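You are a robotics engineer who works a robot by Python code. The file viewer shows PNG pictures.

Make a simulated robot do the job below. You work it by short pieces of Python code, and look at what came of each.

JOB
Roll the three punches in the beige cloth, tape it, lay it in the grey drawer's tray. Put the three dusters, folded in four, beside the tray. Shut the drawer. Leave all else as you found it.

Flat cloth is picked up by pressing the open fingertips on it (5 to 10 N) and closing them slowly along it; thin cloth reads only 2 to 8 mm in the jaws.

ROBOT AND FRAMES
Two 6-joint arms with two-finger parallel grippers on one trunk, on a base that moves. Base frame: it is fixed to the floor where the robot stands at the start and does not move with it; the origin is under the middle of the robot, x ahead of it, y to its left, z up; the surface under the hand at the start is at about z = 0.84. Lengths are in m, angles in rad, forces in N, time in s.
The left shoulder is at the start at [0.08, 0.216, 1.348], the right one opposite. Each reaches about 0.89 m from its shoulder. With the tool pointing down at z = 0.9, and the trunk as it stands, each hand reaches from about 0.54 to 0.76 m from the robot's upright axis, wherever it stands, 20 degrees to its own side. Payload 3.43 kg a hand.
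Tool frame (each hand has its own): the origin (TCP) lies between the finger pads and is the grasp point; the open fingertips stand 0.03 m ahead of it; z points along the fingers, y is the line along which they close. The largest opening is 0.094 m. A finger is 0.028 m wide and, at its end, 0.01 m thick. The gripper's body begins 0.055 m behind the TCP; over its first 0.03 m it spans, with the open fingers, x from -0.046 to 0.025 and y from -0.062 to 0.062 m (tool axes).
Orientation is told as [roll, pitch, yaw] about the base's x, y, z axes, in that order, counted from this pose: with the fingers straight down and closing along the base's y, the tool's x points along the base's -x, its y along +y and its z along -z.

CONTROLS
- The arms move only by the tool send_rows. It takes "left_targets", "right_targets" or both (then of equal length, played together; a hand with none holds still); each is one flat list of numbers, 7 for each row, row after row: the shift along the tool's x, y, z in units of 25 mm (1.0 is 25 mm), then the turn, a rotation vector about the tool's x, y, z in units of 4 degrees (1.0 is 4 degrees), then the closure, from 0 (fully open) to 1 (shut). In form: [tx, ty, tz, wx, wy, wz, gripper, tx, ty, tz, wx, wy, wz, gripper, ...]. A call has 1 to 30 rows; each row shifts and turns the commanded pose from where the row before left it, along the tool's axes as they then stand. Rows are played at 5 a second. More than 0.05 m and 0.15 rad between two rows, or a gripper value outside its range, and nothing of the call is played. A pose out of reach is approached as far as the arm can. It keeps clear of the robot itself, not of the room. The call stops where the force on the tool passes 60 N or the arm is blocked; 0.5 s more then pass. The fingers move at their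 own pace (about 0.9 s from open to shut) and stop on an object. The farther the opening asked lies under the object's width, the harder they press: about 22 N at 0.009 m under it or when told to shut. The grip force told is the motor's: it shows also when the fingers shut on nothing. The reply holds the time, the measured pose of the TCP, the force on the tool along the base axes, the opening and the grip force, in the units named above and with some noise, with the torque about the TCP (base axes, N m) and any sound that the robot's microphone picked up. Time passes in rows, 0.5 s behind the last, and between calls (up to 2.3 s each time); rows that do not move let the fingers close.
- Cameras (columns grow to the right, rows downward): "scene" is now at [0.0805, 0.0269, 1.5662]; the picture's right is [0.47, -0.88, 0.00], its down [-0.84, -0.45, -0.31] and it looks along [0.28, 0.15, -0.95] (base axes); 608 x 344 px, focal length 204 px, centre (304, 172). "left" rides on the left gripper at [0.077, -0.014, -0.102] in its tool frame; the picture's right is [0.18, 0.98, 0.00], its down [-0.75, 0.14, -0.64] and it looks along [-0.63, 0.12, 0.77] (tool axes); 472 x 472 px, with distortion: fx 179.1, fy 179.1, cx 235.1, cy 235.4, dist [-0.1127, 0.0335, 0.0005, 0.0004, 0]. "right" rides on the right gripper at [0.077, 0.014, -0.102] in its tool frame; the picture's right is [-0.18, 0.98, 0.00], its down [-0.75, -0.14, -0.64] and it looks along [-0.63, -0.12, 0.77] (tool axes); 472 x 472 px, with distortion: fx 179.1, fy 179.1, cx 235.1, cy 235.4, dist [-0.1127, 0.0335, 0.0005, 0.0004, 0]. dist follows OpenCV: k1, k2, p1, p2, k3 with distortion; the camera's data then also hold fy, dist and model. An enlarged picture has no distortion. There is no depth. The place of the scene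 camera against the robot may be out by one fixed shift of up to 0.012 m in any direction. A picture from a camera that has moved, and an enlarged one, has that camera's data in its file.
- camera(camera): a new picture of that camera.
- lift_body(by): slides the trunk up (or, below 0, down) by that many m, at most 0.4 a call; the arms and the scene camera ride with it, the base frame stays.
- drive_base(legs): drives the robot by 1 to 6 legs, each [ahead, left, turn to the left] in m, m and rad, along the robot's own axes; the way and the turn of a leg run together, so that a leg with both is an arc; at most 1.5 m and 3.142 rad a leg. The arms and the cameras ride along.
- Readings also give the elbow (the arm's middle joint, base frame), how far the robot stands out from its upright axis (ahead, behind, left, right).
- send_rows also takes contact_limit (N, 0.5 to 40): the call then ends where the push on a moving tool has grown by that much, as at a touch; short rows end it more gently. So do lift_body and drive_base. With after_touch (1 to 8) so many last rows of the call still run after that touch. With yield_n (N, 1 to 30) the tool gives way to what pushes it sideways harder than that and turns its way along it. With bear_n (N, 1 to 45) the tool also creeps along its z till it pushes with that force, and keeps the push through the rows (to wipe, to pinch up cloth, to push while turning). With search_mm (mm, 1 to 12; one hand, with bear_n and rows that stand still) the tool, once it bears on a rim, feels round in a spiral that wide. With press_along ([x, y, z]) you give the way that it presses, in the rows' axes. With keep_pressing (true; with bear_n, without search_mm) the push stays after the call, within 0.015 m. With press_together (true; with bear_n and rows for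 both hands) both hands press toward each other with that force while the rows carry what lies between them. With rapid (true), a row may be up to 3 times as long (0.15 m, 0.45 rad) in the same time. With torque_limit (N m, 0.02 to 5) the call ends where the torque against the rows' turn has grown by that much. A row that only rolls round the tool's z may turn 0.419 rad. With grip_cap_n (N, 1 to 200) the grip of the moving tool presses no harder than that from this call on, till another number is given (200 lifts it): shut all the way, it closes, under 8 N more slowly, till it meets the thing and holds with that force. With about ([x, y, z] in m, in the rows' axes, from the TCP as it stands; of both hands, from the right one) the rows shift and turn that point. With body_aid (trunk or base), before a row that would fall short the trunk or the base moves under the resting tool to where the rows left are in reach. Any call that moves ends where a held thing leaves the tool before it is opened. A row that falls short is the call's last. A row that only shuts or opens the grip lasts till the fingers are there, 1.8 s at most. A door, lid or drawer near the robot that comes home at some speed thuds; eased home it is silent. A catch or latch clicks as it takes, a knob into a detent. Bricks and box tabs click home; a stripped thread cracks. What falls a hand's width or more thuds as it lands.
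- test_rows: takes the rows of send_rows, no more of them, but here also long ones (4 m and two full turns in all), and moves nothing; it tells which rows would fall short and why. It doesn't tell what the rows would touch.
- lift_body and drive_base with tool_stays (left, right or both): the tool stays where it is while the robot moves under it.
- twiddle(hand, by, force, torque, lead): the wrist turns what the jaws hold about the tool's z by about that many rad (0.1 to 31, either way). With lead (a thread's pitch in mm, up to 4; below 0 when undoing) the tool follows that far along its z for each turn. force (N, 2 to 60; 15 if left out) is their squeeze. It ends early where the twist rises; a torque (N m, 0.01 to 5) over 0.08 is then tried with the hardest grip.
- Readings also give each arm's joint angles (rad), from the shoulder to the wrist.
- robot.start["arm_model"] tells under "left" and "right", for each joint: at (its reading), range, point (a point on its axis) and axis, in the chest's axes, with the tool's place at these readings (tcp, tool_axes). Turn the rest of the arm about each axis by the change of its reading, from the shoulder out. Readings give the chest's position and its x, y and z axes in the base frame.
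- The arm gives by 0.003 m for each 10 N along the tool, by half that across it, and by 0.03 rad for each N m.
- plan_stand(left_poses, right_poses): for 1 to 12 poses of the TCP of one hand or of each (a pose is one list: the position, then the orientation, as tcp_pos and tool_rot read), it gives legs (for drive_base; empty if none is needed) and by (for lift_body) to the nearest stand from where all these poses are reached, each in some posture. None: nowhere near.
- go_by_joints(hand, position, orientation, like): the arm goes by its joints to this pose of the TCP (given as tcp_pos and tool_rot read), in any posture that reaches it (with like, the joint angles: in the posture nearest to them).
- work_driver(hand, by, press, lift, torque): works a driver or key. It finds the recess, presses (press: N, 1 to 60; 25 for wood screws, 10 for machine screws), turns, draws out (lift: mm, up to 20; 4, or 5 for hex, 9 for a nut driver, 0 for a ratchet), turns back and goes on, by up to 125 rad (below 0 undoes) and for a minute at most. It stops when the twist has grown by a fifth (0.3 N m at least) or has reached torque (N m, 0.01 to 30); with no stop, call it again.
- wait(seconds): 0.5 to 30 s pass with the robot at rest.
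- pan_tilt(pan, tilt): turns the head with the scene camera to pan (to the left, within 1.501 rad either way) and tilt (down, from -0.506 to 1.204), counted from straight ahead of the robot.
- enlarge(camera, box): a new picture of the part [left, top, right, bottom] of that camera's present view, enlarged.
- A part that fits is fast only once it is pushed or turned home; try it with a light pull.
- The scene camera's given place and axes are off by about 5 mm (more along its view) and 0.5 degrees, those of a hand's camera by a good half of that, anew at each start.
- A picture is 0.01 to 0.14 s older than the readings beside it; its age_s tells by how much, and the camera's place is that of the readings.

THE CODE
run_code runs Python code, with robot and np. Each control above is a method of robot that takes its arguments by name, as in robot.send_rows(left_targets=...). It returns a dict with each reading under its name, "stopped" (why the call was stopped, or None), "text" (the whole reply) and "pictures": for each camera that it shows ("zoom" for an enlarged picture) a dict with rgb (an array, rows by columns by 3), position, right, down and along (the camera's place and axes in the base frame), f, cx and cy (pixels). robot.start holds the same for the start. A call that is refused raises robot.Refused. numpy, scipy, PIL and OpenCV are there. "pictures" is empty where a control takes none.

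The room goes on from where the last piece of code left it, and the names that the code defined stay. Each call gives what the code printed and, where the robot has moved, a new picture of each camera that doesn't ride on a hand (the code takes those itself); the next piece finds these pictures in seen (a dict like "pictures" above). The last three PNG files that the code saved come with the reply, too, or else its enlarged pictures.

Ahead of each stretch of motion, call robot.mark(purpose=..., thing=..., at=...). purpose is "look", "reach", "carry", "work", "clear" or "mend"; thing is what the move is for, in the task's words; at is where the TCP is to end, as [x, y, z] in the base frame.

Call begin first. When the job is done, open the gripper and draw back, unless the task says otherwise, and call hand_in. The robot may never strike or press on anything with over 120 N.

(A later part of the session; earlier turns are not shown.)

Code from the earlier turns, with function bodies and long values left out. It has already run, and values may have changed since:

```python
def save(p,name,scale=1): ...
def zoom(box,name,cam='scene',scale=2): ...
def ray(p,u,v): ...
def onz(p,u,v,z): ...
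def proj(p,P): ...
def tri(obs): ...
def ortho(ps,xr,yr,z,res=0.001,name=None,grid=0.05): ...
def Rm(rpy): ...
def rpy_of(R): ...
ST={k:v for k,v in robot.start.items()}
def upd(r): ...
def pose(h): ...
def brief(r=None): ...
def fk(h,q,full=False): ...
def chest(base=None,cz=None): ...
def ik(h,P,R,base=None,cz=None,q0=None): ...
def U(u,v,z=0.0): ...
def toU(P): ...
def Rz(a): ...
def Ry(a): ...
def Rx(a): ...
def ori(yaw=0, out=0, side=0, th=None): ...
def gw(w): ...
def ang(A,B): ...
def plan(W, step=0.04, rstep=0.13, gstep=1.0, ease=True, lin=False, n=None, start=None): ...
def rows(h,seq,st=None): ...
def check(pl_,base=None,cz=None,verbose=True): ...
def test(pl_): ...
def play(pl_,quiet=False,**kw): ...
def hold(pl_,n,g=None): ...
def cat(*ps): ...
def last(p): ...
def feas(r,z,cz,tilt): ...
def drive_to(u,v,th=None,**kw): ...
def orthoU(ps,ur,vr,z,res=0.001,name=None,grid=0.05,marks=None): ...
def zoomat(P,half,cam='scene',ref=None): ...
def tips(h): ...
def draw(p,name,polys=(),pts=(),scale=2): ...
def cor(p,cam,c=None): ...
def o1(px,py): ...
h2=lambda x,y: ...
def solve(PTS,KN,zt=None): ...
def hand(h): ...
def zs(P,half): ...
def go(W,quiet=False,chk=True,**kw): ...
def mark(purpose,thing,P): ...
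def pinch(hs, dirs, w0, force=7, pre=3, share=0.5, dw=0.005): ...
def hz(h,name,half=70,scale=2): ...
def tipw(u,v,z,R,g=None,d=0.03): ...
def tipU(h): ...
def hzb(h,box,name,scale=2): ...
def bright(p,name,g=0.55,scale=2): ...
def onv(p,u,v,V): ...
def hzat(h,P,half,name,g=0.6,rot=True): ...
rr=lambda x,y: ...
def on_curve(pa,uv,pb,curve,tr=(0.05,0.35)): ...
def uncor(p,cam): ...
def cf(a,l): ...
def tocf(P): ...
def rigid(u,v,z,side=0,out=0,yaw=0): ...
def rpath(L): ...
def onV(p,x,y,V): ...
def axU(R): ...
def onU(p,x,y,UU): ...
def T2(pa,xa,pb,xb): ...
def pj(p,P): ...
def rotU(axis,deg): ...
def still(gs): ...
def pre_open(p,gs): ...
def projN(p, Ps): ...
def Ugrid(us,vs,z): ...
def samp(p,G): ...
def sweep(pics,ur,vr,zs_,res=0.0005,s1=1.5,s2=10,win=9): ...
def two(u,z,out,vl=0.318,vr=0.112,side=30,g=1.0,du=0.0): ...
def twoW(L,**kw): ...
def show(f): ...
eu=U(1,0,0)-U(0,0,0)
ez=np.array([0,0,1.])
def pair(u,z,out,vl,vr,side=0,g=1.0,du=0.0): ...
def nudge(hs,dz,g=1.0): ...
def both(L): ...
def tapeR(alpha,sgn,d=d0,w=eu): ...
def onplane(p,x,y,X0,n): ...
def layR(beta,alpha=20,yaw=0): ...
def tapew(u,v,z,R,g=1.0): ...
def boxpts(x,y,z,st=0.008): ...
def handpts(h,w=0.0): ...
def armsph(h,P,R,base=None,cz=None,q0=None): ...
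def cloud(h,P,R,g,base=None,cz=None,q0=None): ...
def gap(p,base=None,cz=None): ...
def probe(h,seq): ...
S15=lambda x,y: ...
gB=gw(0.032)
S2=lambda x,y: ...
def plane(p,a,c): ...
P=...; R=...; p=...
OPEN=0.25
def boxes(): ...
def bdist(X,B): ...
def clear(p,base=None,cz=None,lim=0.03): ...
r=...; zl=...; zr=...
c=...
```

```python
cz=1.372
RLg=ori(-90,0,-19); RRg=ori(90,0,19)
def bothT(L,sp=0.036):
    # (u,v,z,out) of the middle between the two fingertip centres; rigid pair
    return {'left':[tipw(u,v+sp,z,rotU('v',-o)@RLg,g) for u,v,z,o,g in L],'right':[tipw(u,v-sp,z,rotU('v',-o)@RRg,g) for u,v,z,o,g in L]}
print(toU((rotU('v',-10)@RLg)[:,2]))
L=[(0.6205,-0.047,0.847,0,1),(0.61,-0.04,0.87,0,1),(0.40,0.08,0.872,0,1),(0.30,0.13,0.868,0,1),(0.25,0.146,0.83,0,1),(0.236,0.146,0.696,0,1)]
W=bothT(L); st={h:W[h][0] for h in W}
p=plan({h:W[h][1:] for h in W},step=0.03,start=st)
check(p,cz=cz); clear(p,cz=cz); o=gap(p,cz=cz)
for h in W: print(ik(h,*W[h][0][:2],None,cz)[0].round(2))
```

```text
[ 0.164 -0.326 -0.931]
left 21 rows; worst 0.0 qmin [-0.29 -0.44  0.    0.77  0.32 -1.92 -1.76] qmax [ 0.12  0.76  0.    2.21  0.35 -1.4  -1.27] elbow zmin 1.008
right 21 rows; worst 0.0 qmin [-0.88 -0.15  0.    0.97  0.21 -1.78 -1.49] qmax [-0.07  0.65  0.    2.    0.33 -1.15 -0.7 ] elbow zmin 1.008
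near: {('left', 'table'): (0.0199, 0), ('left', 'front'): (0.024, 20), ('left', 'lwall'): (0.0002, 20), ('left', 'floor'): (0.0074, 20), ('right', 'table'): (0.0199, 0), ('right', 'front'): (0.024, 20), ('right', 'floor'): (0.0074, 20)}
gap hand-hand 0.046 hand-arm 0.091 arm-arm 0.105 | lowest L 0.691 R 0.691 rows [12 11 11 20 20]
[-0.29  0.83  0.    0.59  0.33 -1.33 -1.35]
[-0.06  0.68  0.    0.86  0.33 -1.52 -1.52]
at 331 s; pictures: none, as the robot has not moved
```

```python
mark('reach','taped roll',U(0.6205,-0.09,0.875))
r=upd(robot.lift_body(by=-0.045)); print(tipU('left'),tipU('right'),ST['chest position'])
gO=gw(0.088)
W=bothT([(0.6195,-0.047,0.873,1,gO),(0.6205,-0.047,0.8478,0,gO)])
p=plan(W,step=0.022)
check(p); c=clear(p); o=gap(p); t=test(p)
if 'every row' in t['text']:
    r=play(p); print(tipU('left'),tipU('right'))
    zl=hzat('left',U(0.62,-0.02,0.85),90,'b.png',0.6); zr=hzat('right',U(0.62,-0.075,0.85),90,'c.png',0.6)
```

```text
[0.599 0.037 0.88 ] [ 0.601 -0.116  0.877] [-0.0376, 0.0167, 1.3755]
left 5 rows; worst 0.0 qmin [-0.29  0.62  0.    0.55  0.3  -1.52 -1.36] qmax [-0.25  0.85  0.    1.06  0.33 -1.31 -1.3 ] elbow zmin 1.103
right 5 rows; worst 0.0 qmin [-0.06  0.57  0.    0.82  0.33 -1.63 -1.53] qmax [-0.02  0.7   0.    1.13  0.34 -1.5  -1.5 ] elbow zmin 1.091
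near: {('left', 'table'): (0.0032, 4), ('right', 'table'): (0.0032, 4)}
gap hand-hand 0.045 hand-arm 0.091 arm-arm 0.105 | lowest L 0.843 R 0.843 rows [3 3 3 4 4]
every row is in reach
t=333.6 stop=None base=[-0.0384, 0.0137, 0.137] chestz=1.3756
 left: p=[0.6154, 0.0816, 0.8758] rot=[0.0, -0.332, -1.436] F=[0.2, 1.3, 1.1] w=0.088 g=0.0 q=[-0.295, 0.846, 0.0, 0.543, 0.33, -1.306, -1.354]
 right: p=[0.6265, -0.009, 0.8764] rot=[0.002, -0.333, 1.705] F=[-1.9, 0.8, 0.6] w=0.0872 g=0.0 q=[-0.054, 0.689, 0.0, 0.843, 0.333, -1.517, -1.529]
  | left joints allow a turn about the tool's z of: [1.571, -4.363]
  | right joints allow a turn about the tool's z of: [4.538, -1.396]
[ 0.621 -0.012  0.847] [ 0.62  -0.083  0.848]
at 334 s; pictures: scene, b.png, c.png
```

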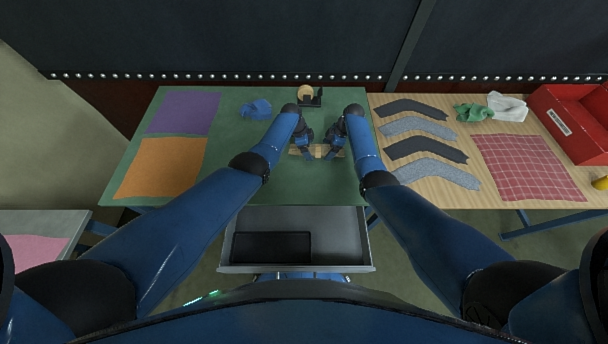

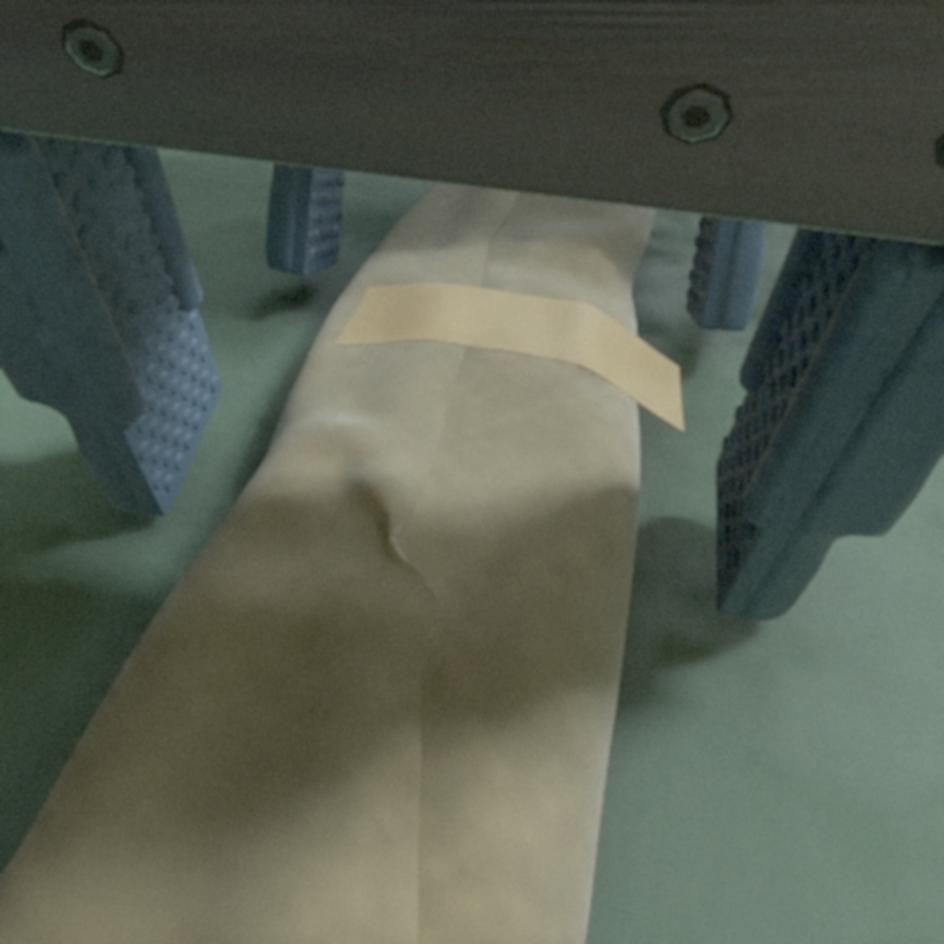

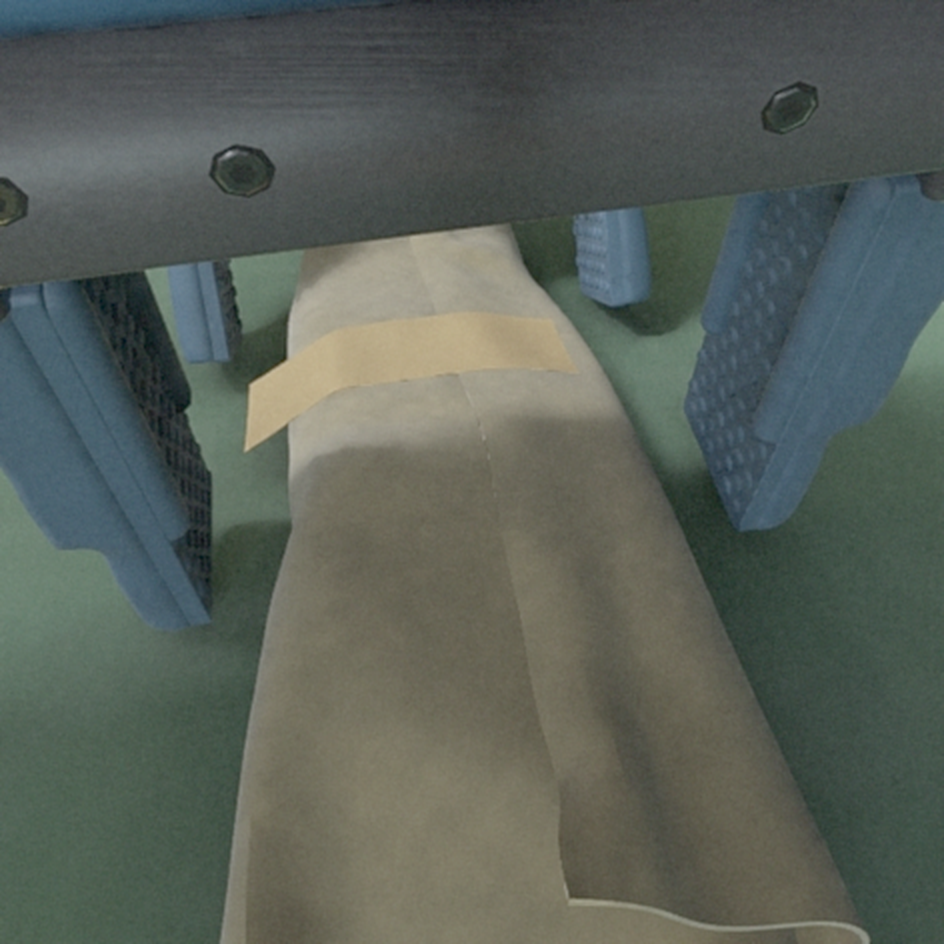

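```python
p=cat(nudge(['left','right'],-0.0012,gw(0.07)),nudge(['left','right'],-0.0012,1.0)); p=hold(p,3)
mark('reach','taped roll',p['right'][-1][0]); r=play(p); print(tipU('left'),tipU('right'))
zl=hzat('left',U(0.62,-0.02,0.85),90,'b.png',0.6); zr=hzat('right',U(0.62,-0.075,0.85),90,'c.png',0.6)
ps=zs(U(0.62,-0.045,0.86),35); bright(ps,'a.png',0.7,1.5)
```

```text
t=336.0 stop=None base=[-0.0384, 0.0137, 0.137] chestz=1.3756
 left: p=[0.615, 0.0814, 0.8749] rot=[0.0, -0.335, -1.44] F=[-0.8, 1.3, 2.2] w=0.0352 g=20.9 q=[-0.293, 0.852, 0.0, 0.529, 0.333, -1.299, -1.361]
 right: p=[0.6274, -0.0089, 0.8757] rot=[0.002, -0.337, 1.702] F=[1.0, 0.0, 1.6] w=0.0352 g=21.1 q=[-0.052, 0.695, 0.0, 0.831, 0.337, -1.51, -1.529]
  | left joints allow a turn about the tool's z of: [1.571, -4.363]
  | right joints allow a turn about the tool's z of: [4.538, -1.396]
[ 0.62  -0.012  0.847] [ 0.62  -0.083  0.847]
at 336 s; pictures: scene, b.png, c.png, a.png
```

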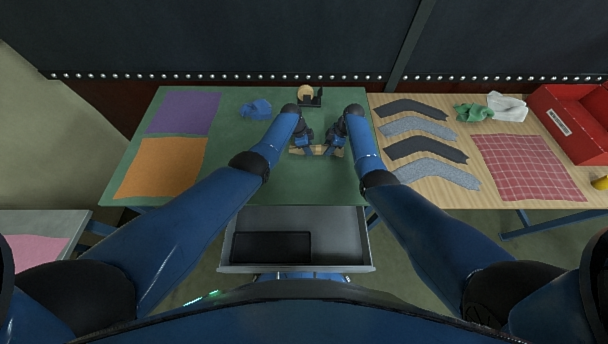

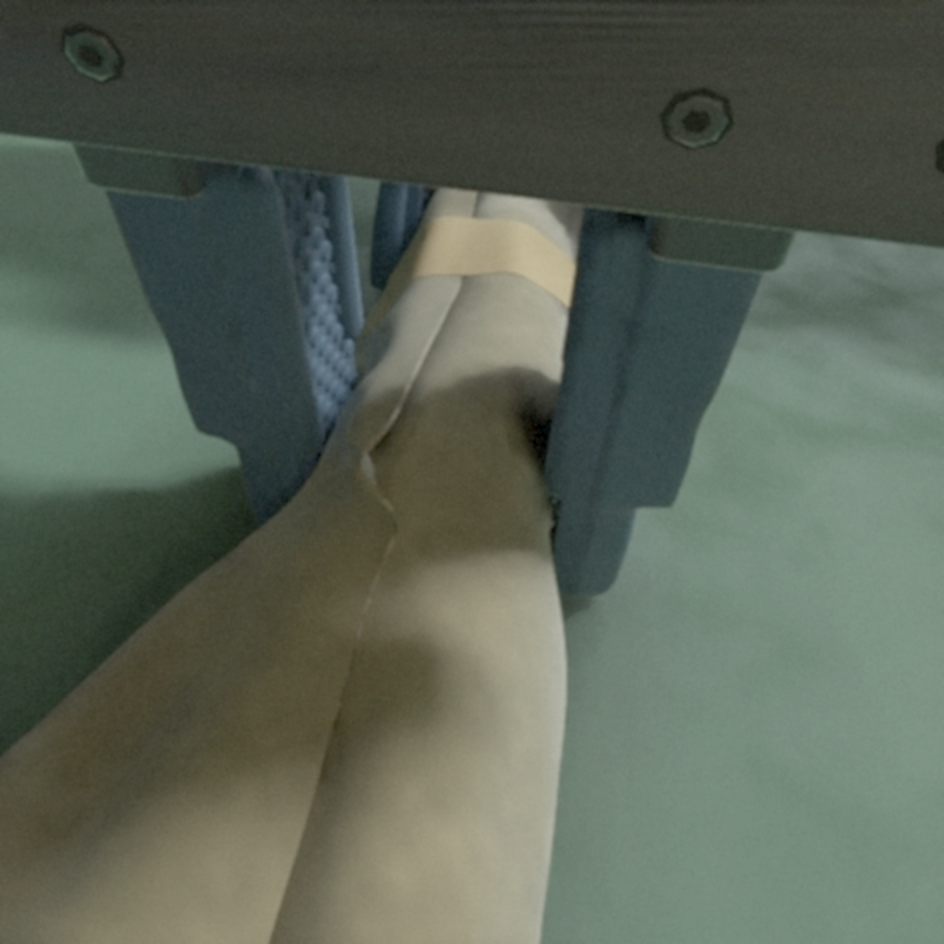

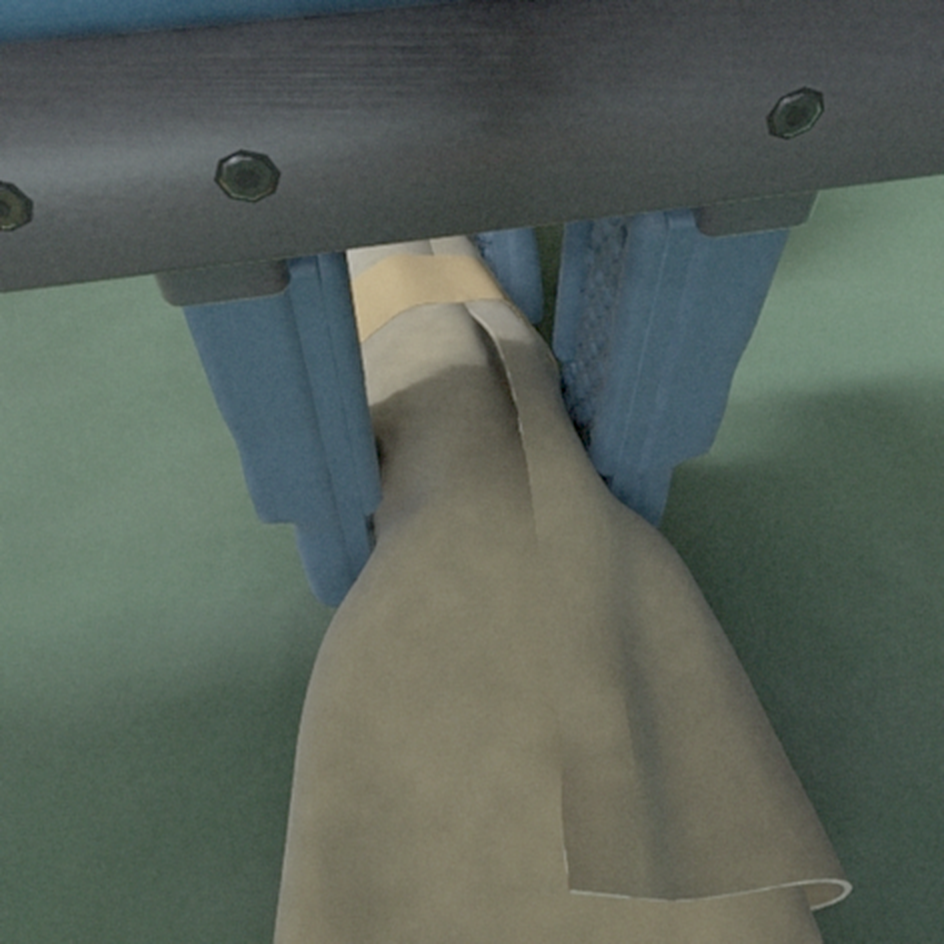

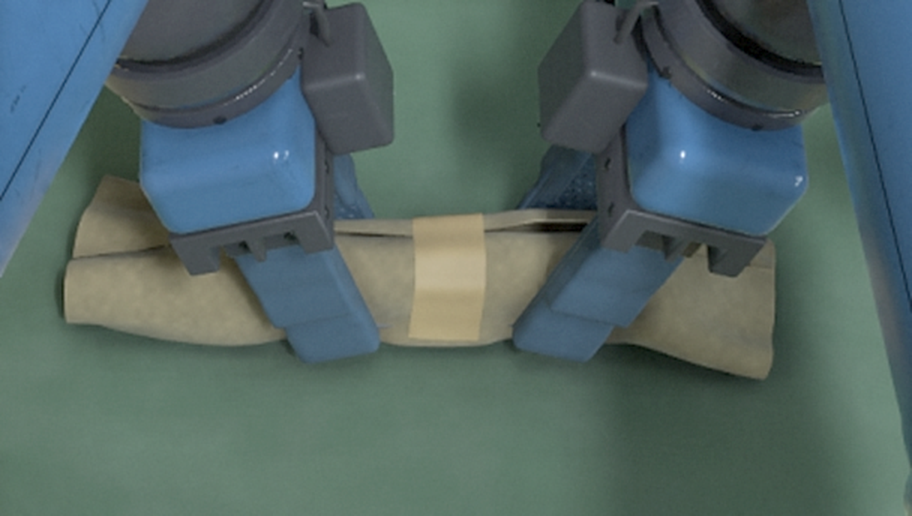

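```python
PL0,RL0=pose('left'); PR0,RR0=pose('right'); C0=(tipU('left')+tipU('right'))/2; print(C0)
def bothC(L): return both([tuple(np.array(x)-C0) for x in L])
mark('carry','taped roll',U(0.236,0.09,0.72))
p=plan(bothC([(0.617,-0.047,0.868)]),step=0.01); r=play(p,quiet=True)
print(ST['left_force'],ST['right_force'],ST['left_width'],ST['right_width'],r['stopped'])
ok=min(ST['left_width'],ST['right_width'])>0.031 and not r['stopped']
p=plan(bothC([(0.42,0.06,0.872),(0.31,0.115,0.868),(0.25,0.124,0.83),(0.238,0.124,0.755)]),step=0.03)
check(p); c=clear(p); t=test(p)
if ok and 'every row' in t['text']:
    r=play(p); print(tipU('left'),tipU('right'))
    pl_=hand('left'); pr_=hand('right')
    q=dict(pl_); q['rgb']=np.rot90(np.asarray(pl_['rgb']),2); bright(q,'b.png',0.6)
    q=dict(pr_); q['rgb']=np.rot90(np.asarray(pr_['rgb']),2); bright(q,'c.png',0.6)
    ps=zs(U(0.24,0.12,0.72),70); bright(ps,'a.png',0.6,1.5)
```

```text
[ 0.62  -0.048  0.847]
[0.8, 1.0, 5.7] [-0.9, -4.4, -4.4] 0.0076 0.018 None
left 18 rows; worst 0.0 qmin [-0.28 -0.44  0.    0.87  0.32 -1.9  -1.61] qmax [ 0.01  0.71  0.    2.19  0.35 -1.49 -1.28] elbow zmin 1.012
right 18 rows; worst 0.0 qmin [-0.82 -0.2   0.    1.03  0.23 -1.78 -1.47] qmax [-0.08  0.62  0.    2.01  0.33 -1.33 -0.75] elbow zmin 1.012
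near: {('left', 'table'): (0.0263, 9), ('right', 'table'): (0.0231, 0)}
every row is in reach
at 338 s; pictures: scene
```

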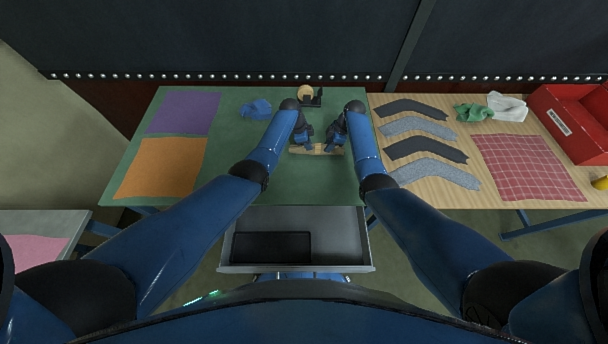

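```python
brief(); print(tipU('left'),tipU('right'))
zl=hzat('left',U(0.62,0.0,0.85),100,'b.png',0.6); zr=hzat('right',U(0.62,-0.095,0.85),100,'c.png',0.6)
ps=zs(U(0.62,-0.045,0.86),35); bright(ps,'a.png',0.7,1.5)
```

```text
t=338.0 stop=None base=[-0.0384, 0.0137, 0.137] chestz=1.3756
 left: p=[0.6129, 0.0827, 0.8993] rot=[0.004, -0.333, -1.438] F=[0.8, 1.0, 5.7] w=0.0076 g=19.1 q=[-0.293, 0.789, 0.0, 0.73, 0.321, -1.424, -1.314]
 right: p=[0.6239, -0.0089, 0.8951] rot=[-0.002, -0.328, 1.703] F=[-0.9, -4.4, -4.4] w=0.018 g=21.8 q=[-0.058, 0.665, 0.0, 0.946, 0.326, -1.587, -1.497]
[ 0.619 -0.01   0.871] [ 0.617 -0.083  0.867]
at 338 s; pictures: b.png, c.png, a.png
```

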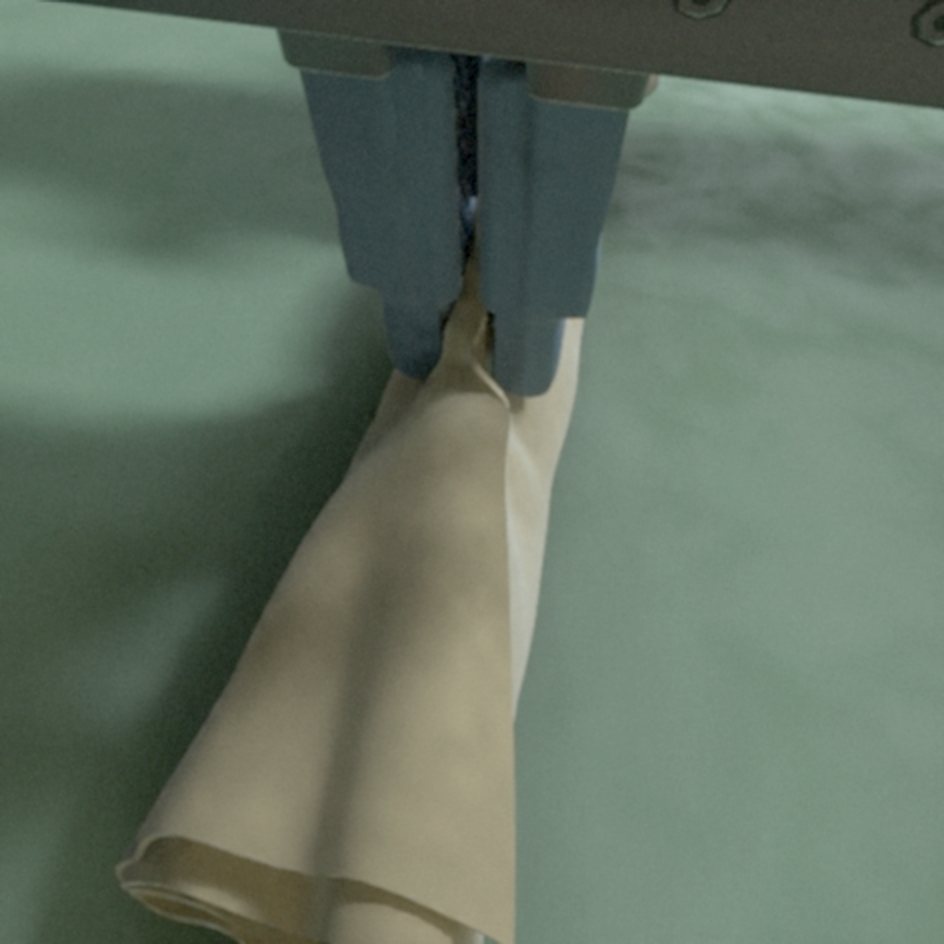

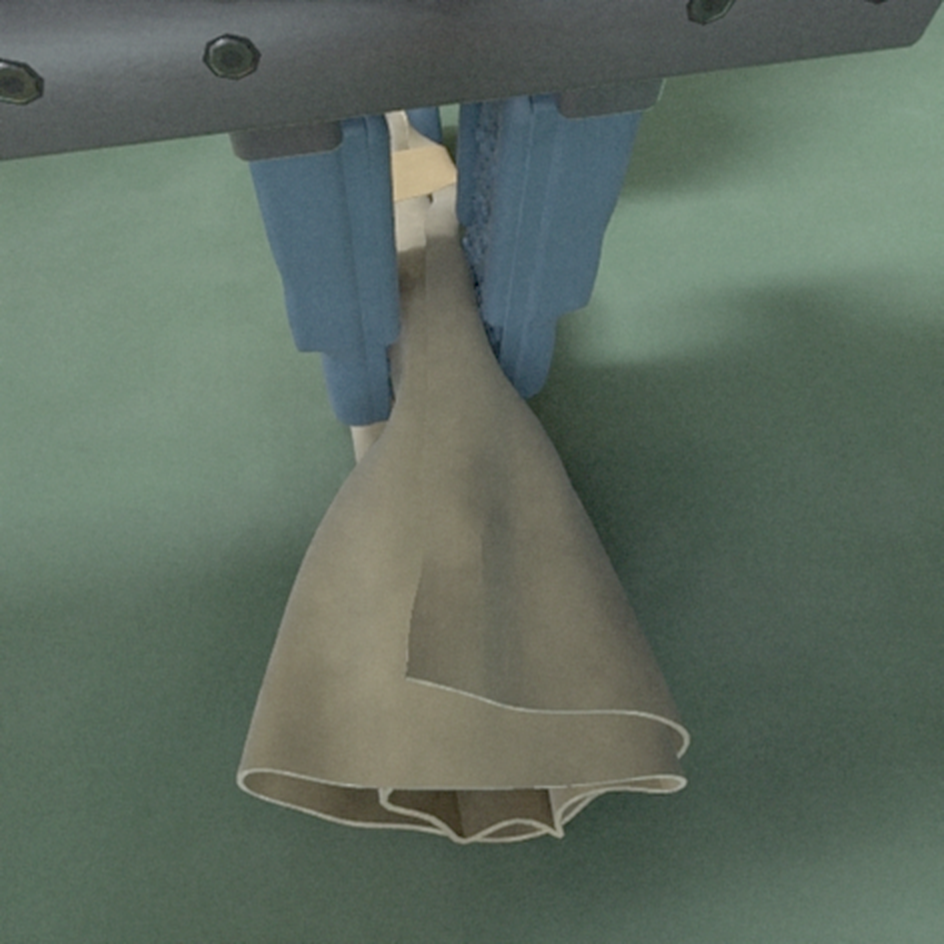

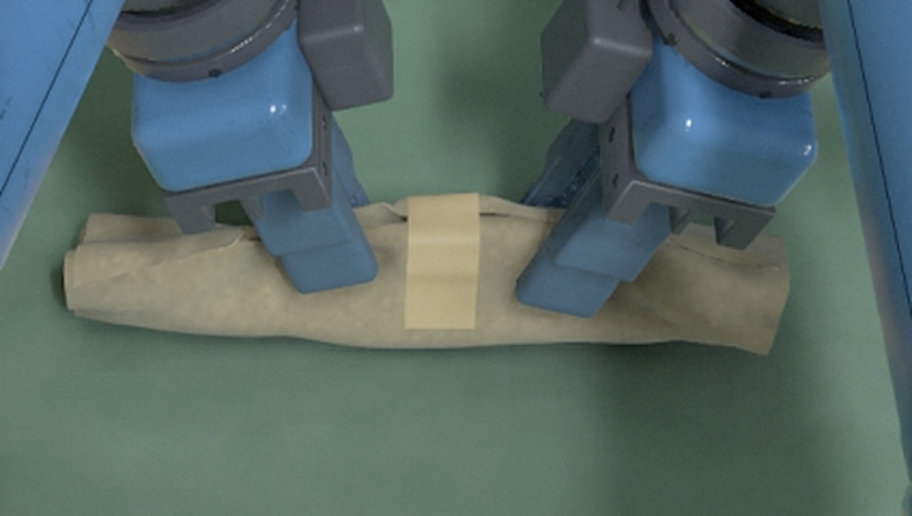

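```python
p=plan(bothC([(0.615,-0.047,0.889)]),step=0.007)
mark('mend','taped roll: test the grip',p['right'][-1][0]); r=play(p); print(tipU('left'),tipU('right'))
zl=hzat('left',U(0.615,0.0,0.87),100,'b.png',0.6); zr=hzat('right',U(0.615,-0.095,0.87),100,'c.png',0.6)
ps=zs(U(0.62,-0.045,0.86),35); bright(ps,'a.png',0.7,1.5)
```

```text
t=339.7 stop=None base=[-0.0385, 0.0137, 0.137] chestz=1.3755
 left: p=[0.6092, 0.0811, 0.9116] rot=[0.0, -0.328, -1.435] F=[1.1, 4.5, -4.1] w=0.0048 g=15.3 q=[-0.298, 0.761, 0.0, 0.824, 0.314, -1.489, -1.286]
 right: p=[0.6221, -0.0092, 0.9162] rot=[0.005, -0.337, 1.707] F=[-0.9, -4.5, -5.7] w=0.018 g=21.2 q=[-0.054, 0.658, 0.0, 1.026, 0.339, -1.663, -1.478]
  | left joints allow a turn about the tool's z of: [1.571, -4.189]
  | right joints allow a turn about the tool's z of: [4.363, -1.396]
[ 0.615 -0.011  0.883] [ 0.615 -0.083  0.888]
at 340 s; pictures: scene, b.png, c.png, a.png
```

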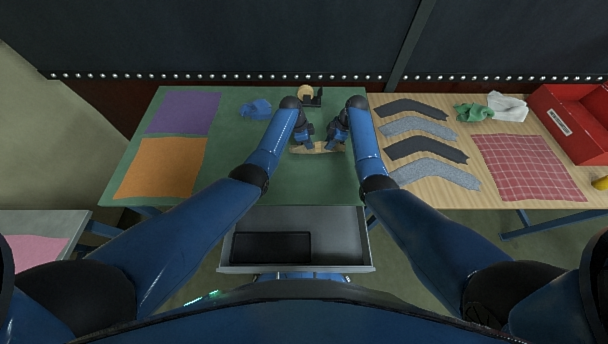

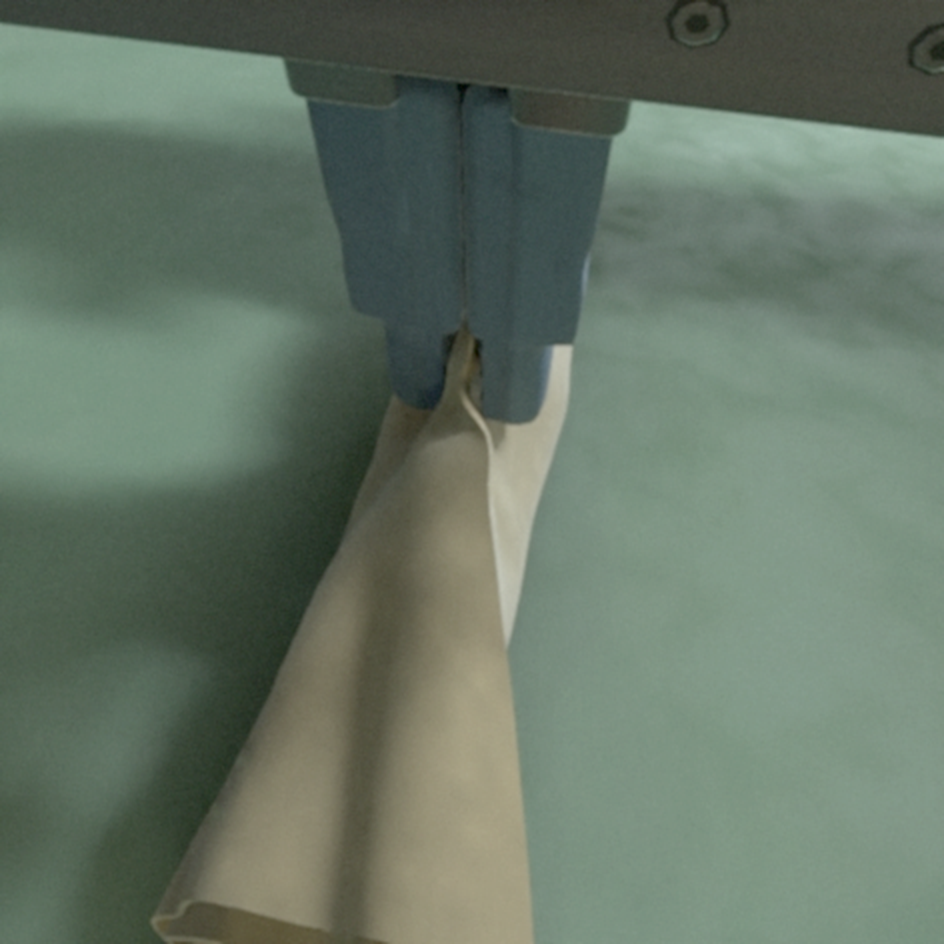

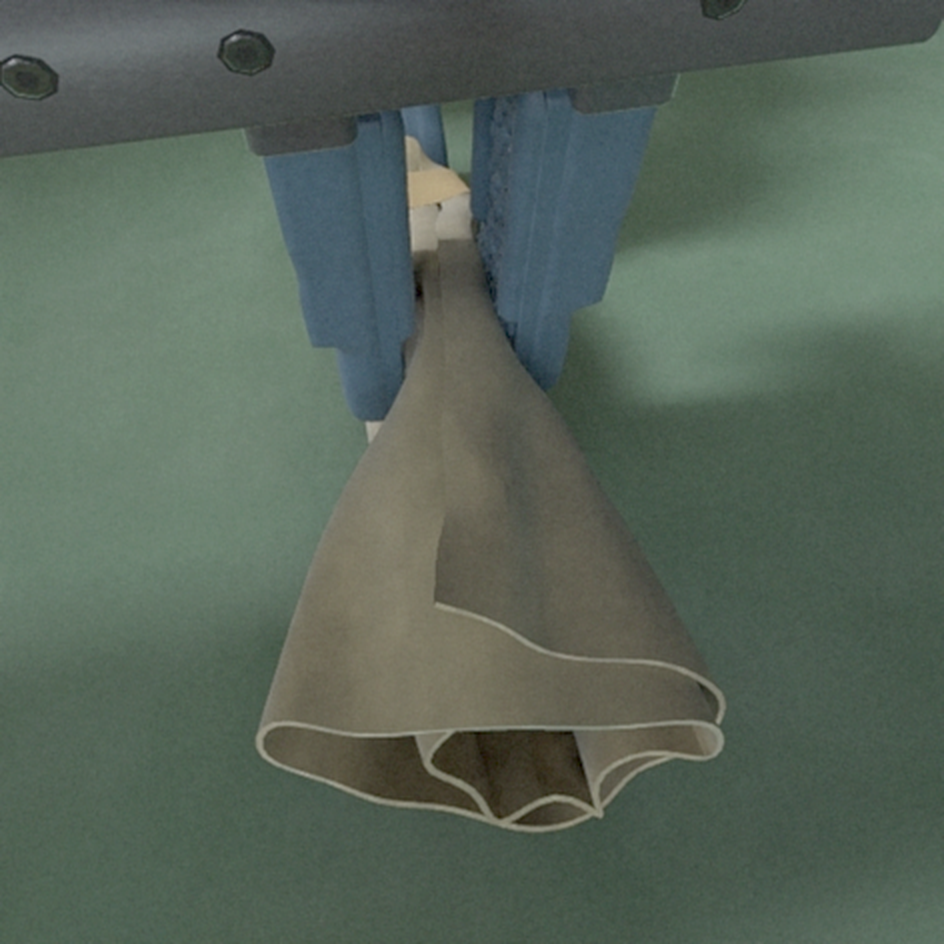

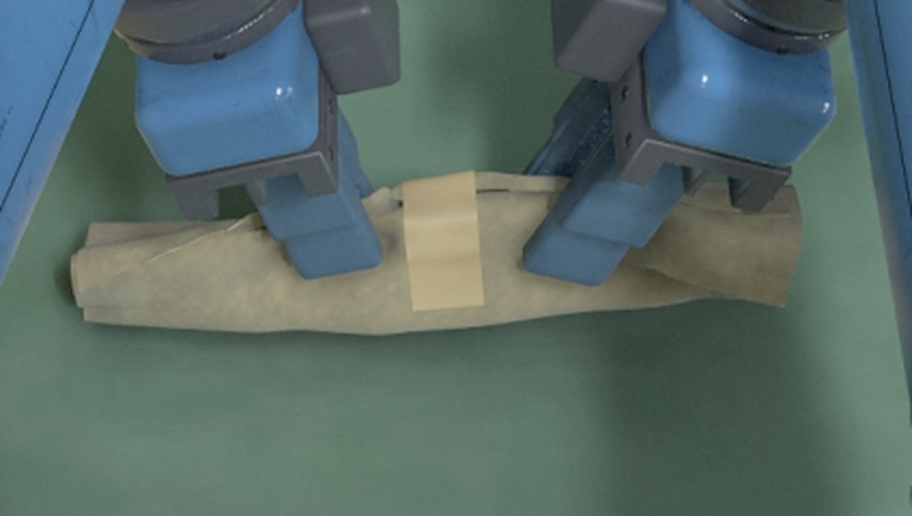

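```python
PL0,RL0=pose('left'); PR0,RR0=pose('right'); C0=(tipU('left')+tipU('right'))/2; print(C0)
PL0=PL0+ez*0.009
p=plan(bothC([(0.60,-0.04,0.889),(0.44,0.05,0.89),(0.41,0.066,0.89)]),step=0.025)
check(p); t=test(p)
if 'every row' in t['text']:
    mark('carry','taped roll',U(0.236,0.09,0.75)); r=play(p); print(tipU('left'),tipU('right'))
    zl=hzat('left',U(0.41,0.125,0.88),110,'b.png',0.6); zr=hzat('right',U(0.41,0.015,0.88),110,'c.png',0.6)
    ps=zs(U(0.41,0.07,0.87),45); bright(ps,'a.png',0.7,1.5)
```

```text
[ 0.615 -0.047  0.886]
left 11 rows; worst 0.0 qmin [-0.29  0.09  0.    0.93  0.31 -1.94 -1.28] qmax [-0.16  0.72  0.    1.92  0.35 -1.55 -1.24] elbow zmin 1.018
right 11 rows; worst 0.0 qmin [-0.38  0.15  0.    1.07  0.33 -1.84 -1.46] qmax [-0.07  0.64  0.    1.83  0.34 -1.68 -1.08] elbow zmin 1.023
every row is in reach
t=342.3 stop=None base=[-0.0385, 0.0137, 0.137] chestz=1.3756
 left: p=[0.39, 0.1664, 0.9264] rot=[-0.004, -0.332, -1.44] F=[2.1, 3.2, -6.0] w=0.0048 g=14.9 q=[-0.162, 0.084, 0.0, 1.929, 0.354, -1.943, -1.276]
 right: p=[0.4033, 0.0759, 0.9225] rot=[0.004, -0.34, 1.71] F=[-1.8, -4.3, -4.6] w=0.018 g=20.9 q=[-0.377, 0.14, 0.0, 1.845, 0.33, -1.843, -1.082]
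  | left joints allow a turn about the tool's z of: [1.745, -4.189]
  | right joints allow a turn about the tool's z of: [4.014, -1.92]
[0.409 0.103 0.898] [0.41  0.031 0.894]
at 342 s; pictures: scene, b.png, c.png, a.png
```

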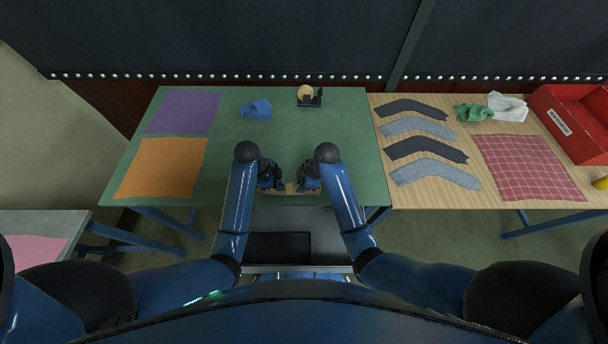

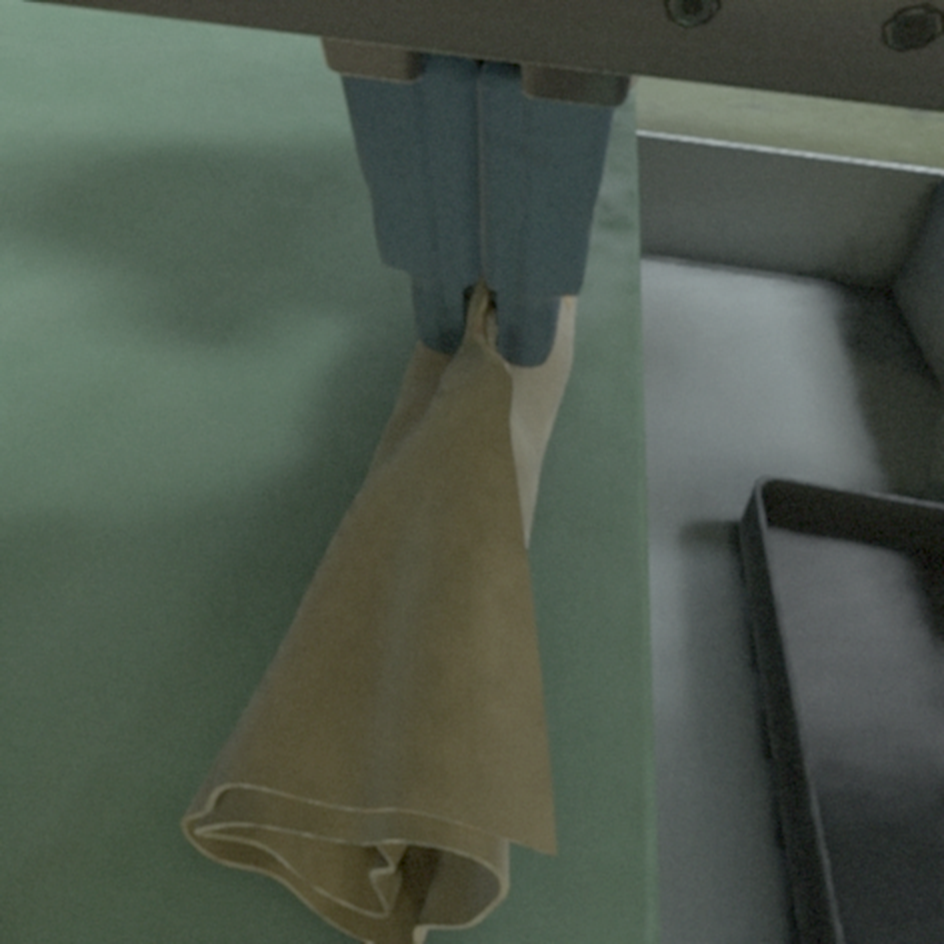

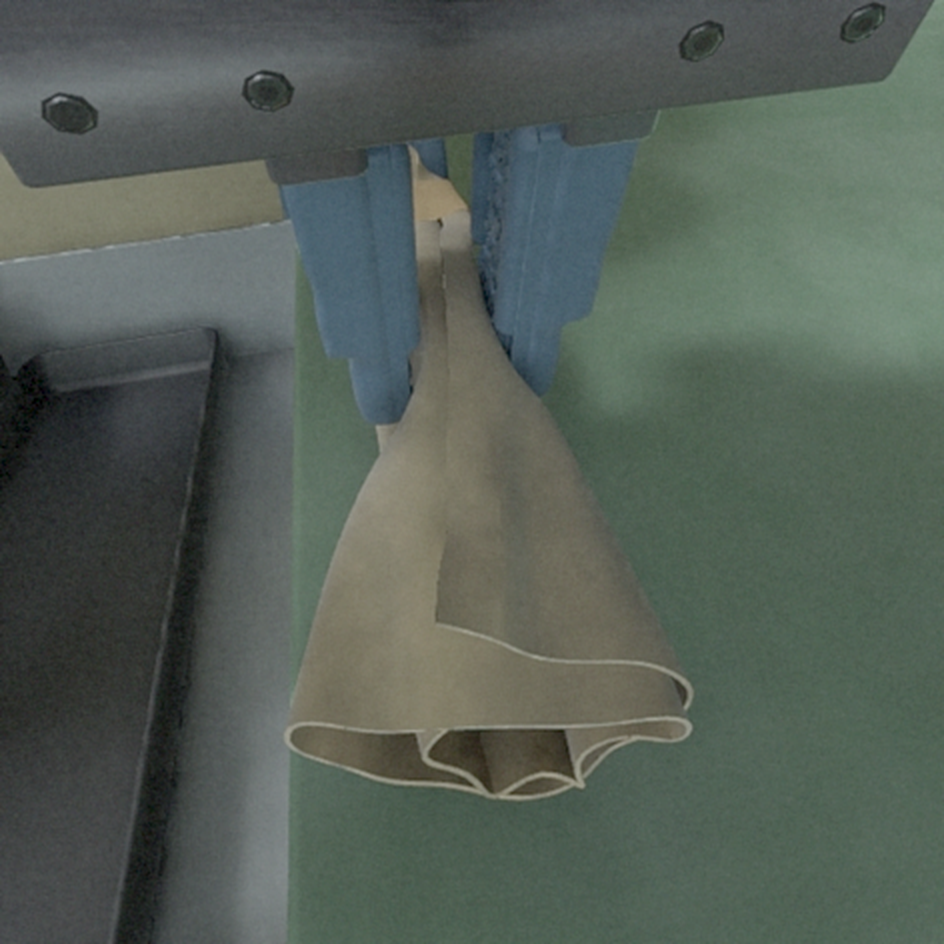

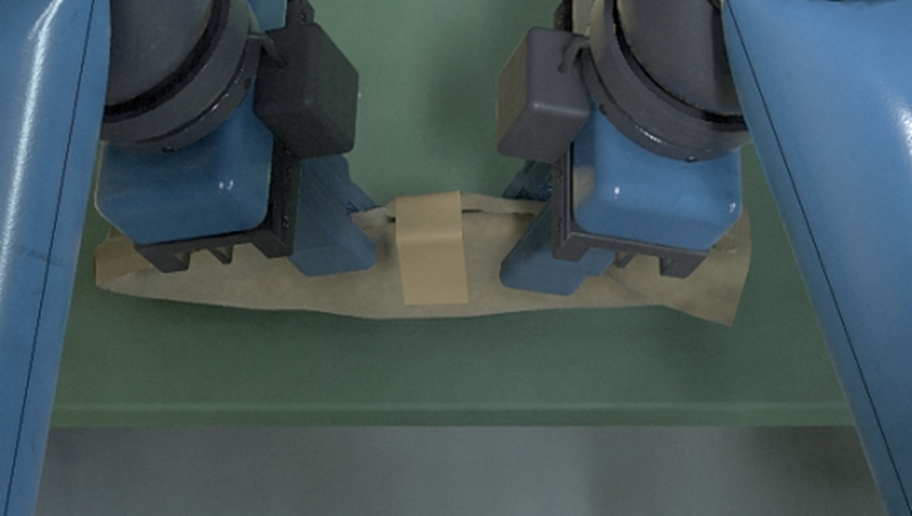

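```python
print('far-right rim',toU(onz(zl,*rr(762,481),0.714)).round(3),'far-left rim',toU(onz(zr,*rr(214,329),0.714)).round(3),'near-left',toU(onz(zr,*rr(25,365),0.714)).round(3))
TL0=tipU('left')-C0*0; TR0=tipU('right'); C0=(TL0+TR0)/2; RL0=pose('left')[1]; RR0=pose('right')[1]
def bothO(L,g=1.0):
    o={'left':[],'right':[]}
    for u,v,z,out in L:
        for h,T,R in (('left',TL0,RL0),('right',TR0,RR0)):
            o[h].append(tipw(*(np.array([u,v,z])+T-C0),rotU('v',-out)@R,g))
    return o
p=plan(bothO([(0.33,0.108,0.889,5),(0.27,0.122,0.85,6),(0.238,0.125,0.78,3),(0.233,0.125,0.735,0)]),step=0.025)
check(p); c=clear(p); t=test(p)
if 'every row' in t['text']:
    mark('carry','taped roll',U(0.233,0.09,0.75)); r=play(p); print(tipU('left'),tipU('right'))
    pl_=hand('left'); pr_=hand('right')
    q=dict(pl_); q['rgb']=np.rot90(np.asarray(pl_['rgb']),2); bright(q,'b.png',0.6)
    q=dict(pr_); q['rgb']=np.rot90(np.asarray(pr_['rgb']),2); bright(q,'c.png',0.6)
```

```text
far-right rim [ 0.289 -0.015  0.714] far-left rim [0.285 0.313 0.714] near-left [0.165 0.306 0.714]
left 13 rows; worst 0.0 qmin [-0.14 -0.48  0.    1.9   0.33 -1.94 -1.63] qmax [ 0.01  0.05  0.    2.25  0.35 -1.47 -1.3 ] elbow zmin 1.012
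right 13 rows; worst 0.0 qmin [-0.84 -0.22  0.    1.69  0.17 -1.83 -1.05] qmax [-0.42  0.12  0.    2.05  0.32 -1.26 -0.75] elbow zmin 1.011
near: {('left', 'front'): (0.022, 12), ('right', 'front'): (0.0222, 12)}
every row is in reach
t=345.5 stop=None base=[-0.0384, 0.0137, 0.137] chestz=1.3756
 left: p=[0.2077, 0.1998, 0.7655] rot=[0.0, -0.333, -1.436] F=[2.2, 3.8, -3.9] w=0.0048 g=14.8 q=[-0.007, -0.447, 0.0, 1.902, 0.335, -1.461, -1.606]
 right: p=[0.2205, 0.1108, 0.7601] rot=[0.01, -0.335, 1.703] F=[-2.7, -4.8, -0.9] w=0.018 g=21.7 q=[-0.824, -0.195, 0.0, 1.696, 0.244, -1.265, -0.789]
  | left joints allow a turn about the tool's z of: [1.396, -4.538]
  | right joints allow a turn about the tool's z of: [3.665, -2.094]
[0.233 0.16  0.737] [0.233 0.09  0.732]
at 346 s; pictures: scene, b.png, c.png
```

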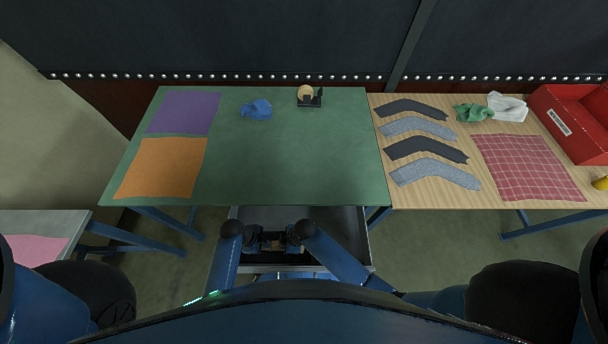

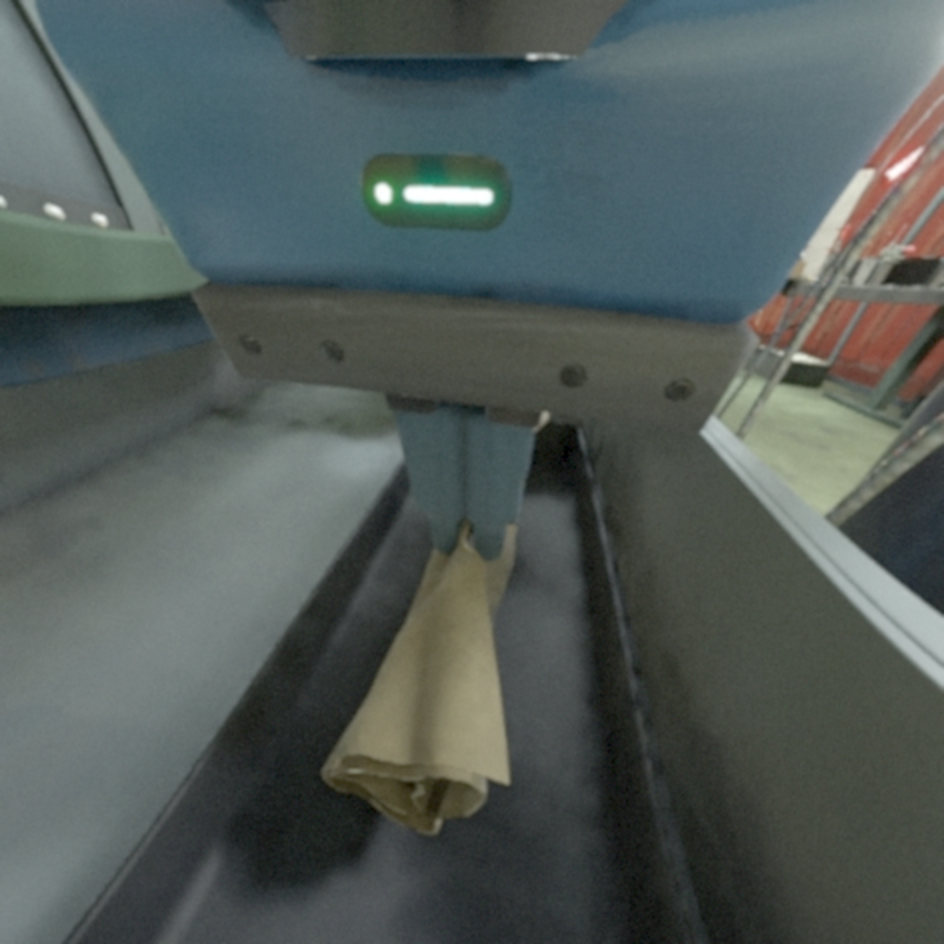

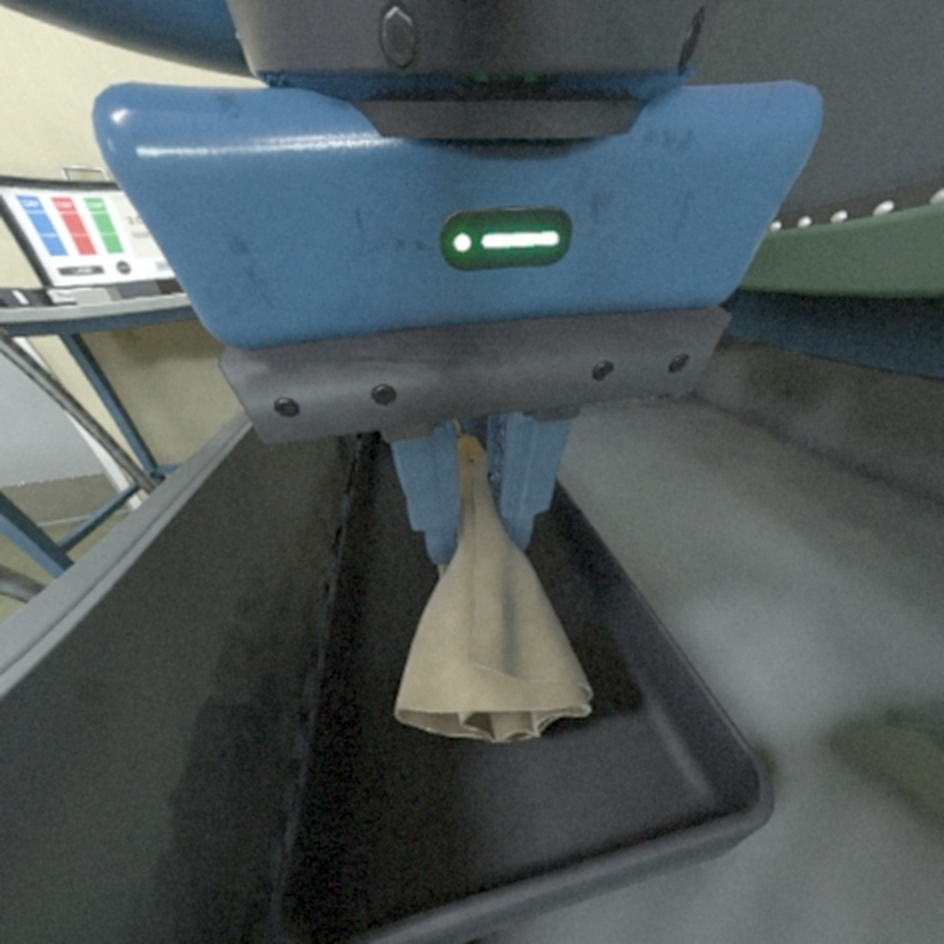

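```python
p=plan(bothO([(0.229,0.133,0.726,0),(0.228,0.134,0.7175,0)]),step=0.008); p=hold(p,1)
check(p); c=clear(p)
r=play(p); print(tipU('left'),tipU('right'))
zl=hzat('left',U(0.228,0.19,0.70),110,'b.png',0.55); zr=hzat('right',U(0.228,0.08,0.70),110,'c.png',0.55)
```

```text
left 5 rows; worst 0.0 qmin [ 0.03 -0.44  0.    1.84  0.33 -1.47 -1.69] qmax [ 0.06 -0.44  0.    1.89  0.33 -1.44 -1.64] elbow zmin 1.032
right 5 rows; worst 0.0 qmin [-0.86 -0.18  0.    1.62  0.24 -1.25 -0.78] qmax [-0.84 -0.17  0.    1.68  0.24 -1.2  -0.77] elbow zmin 1.012
near: {('left', 'front'): (0.0159, 3), ('left', 'lwall'): (0.0213, 3), ('right', 'front'): (0.0169, 4), ('right', 'floor'): (0.0269, 4)}
t=346.9 stop=None base=[-0.0384, 0.0137, 0.137] chestz=1.3756
 left: p=[0.2023, 0.2086, 0.7492] rot=[-0.007, -0.335, -1.442] F=[2.2, 2.8, 2.1] w=0.0044 g=14.1 q=[0.047, -0.44, 0.0, 1.845, 0.337, -1.438, -1.679]
 right: p=[0.2153, 0.1183, 0.7444] rot=[0.002, -0.344, 1.714] F=[-3.7, -3.4, -1.9] w=0.018 g=21.7 q=[-0.853, -0.182, 0.0, 1.632, 0.243, -1.199, -0.782]
  | left joints allow a turn about the tool's z of: [1.222, -4.538]
  | right joints allow a turn about the tool's z of: [3.665, -2.094]
[0.228 0.17  0.721] [0.229 0.098 0.716]
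at 347 s; pictures: scene, b.png, c.png
```

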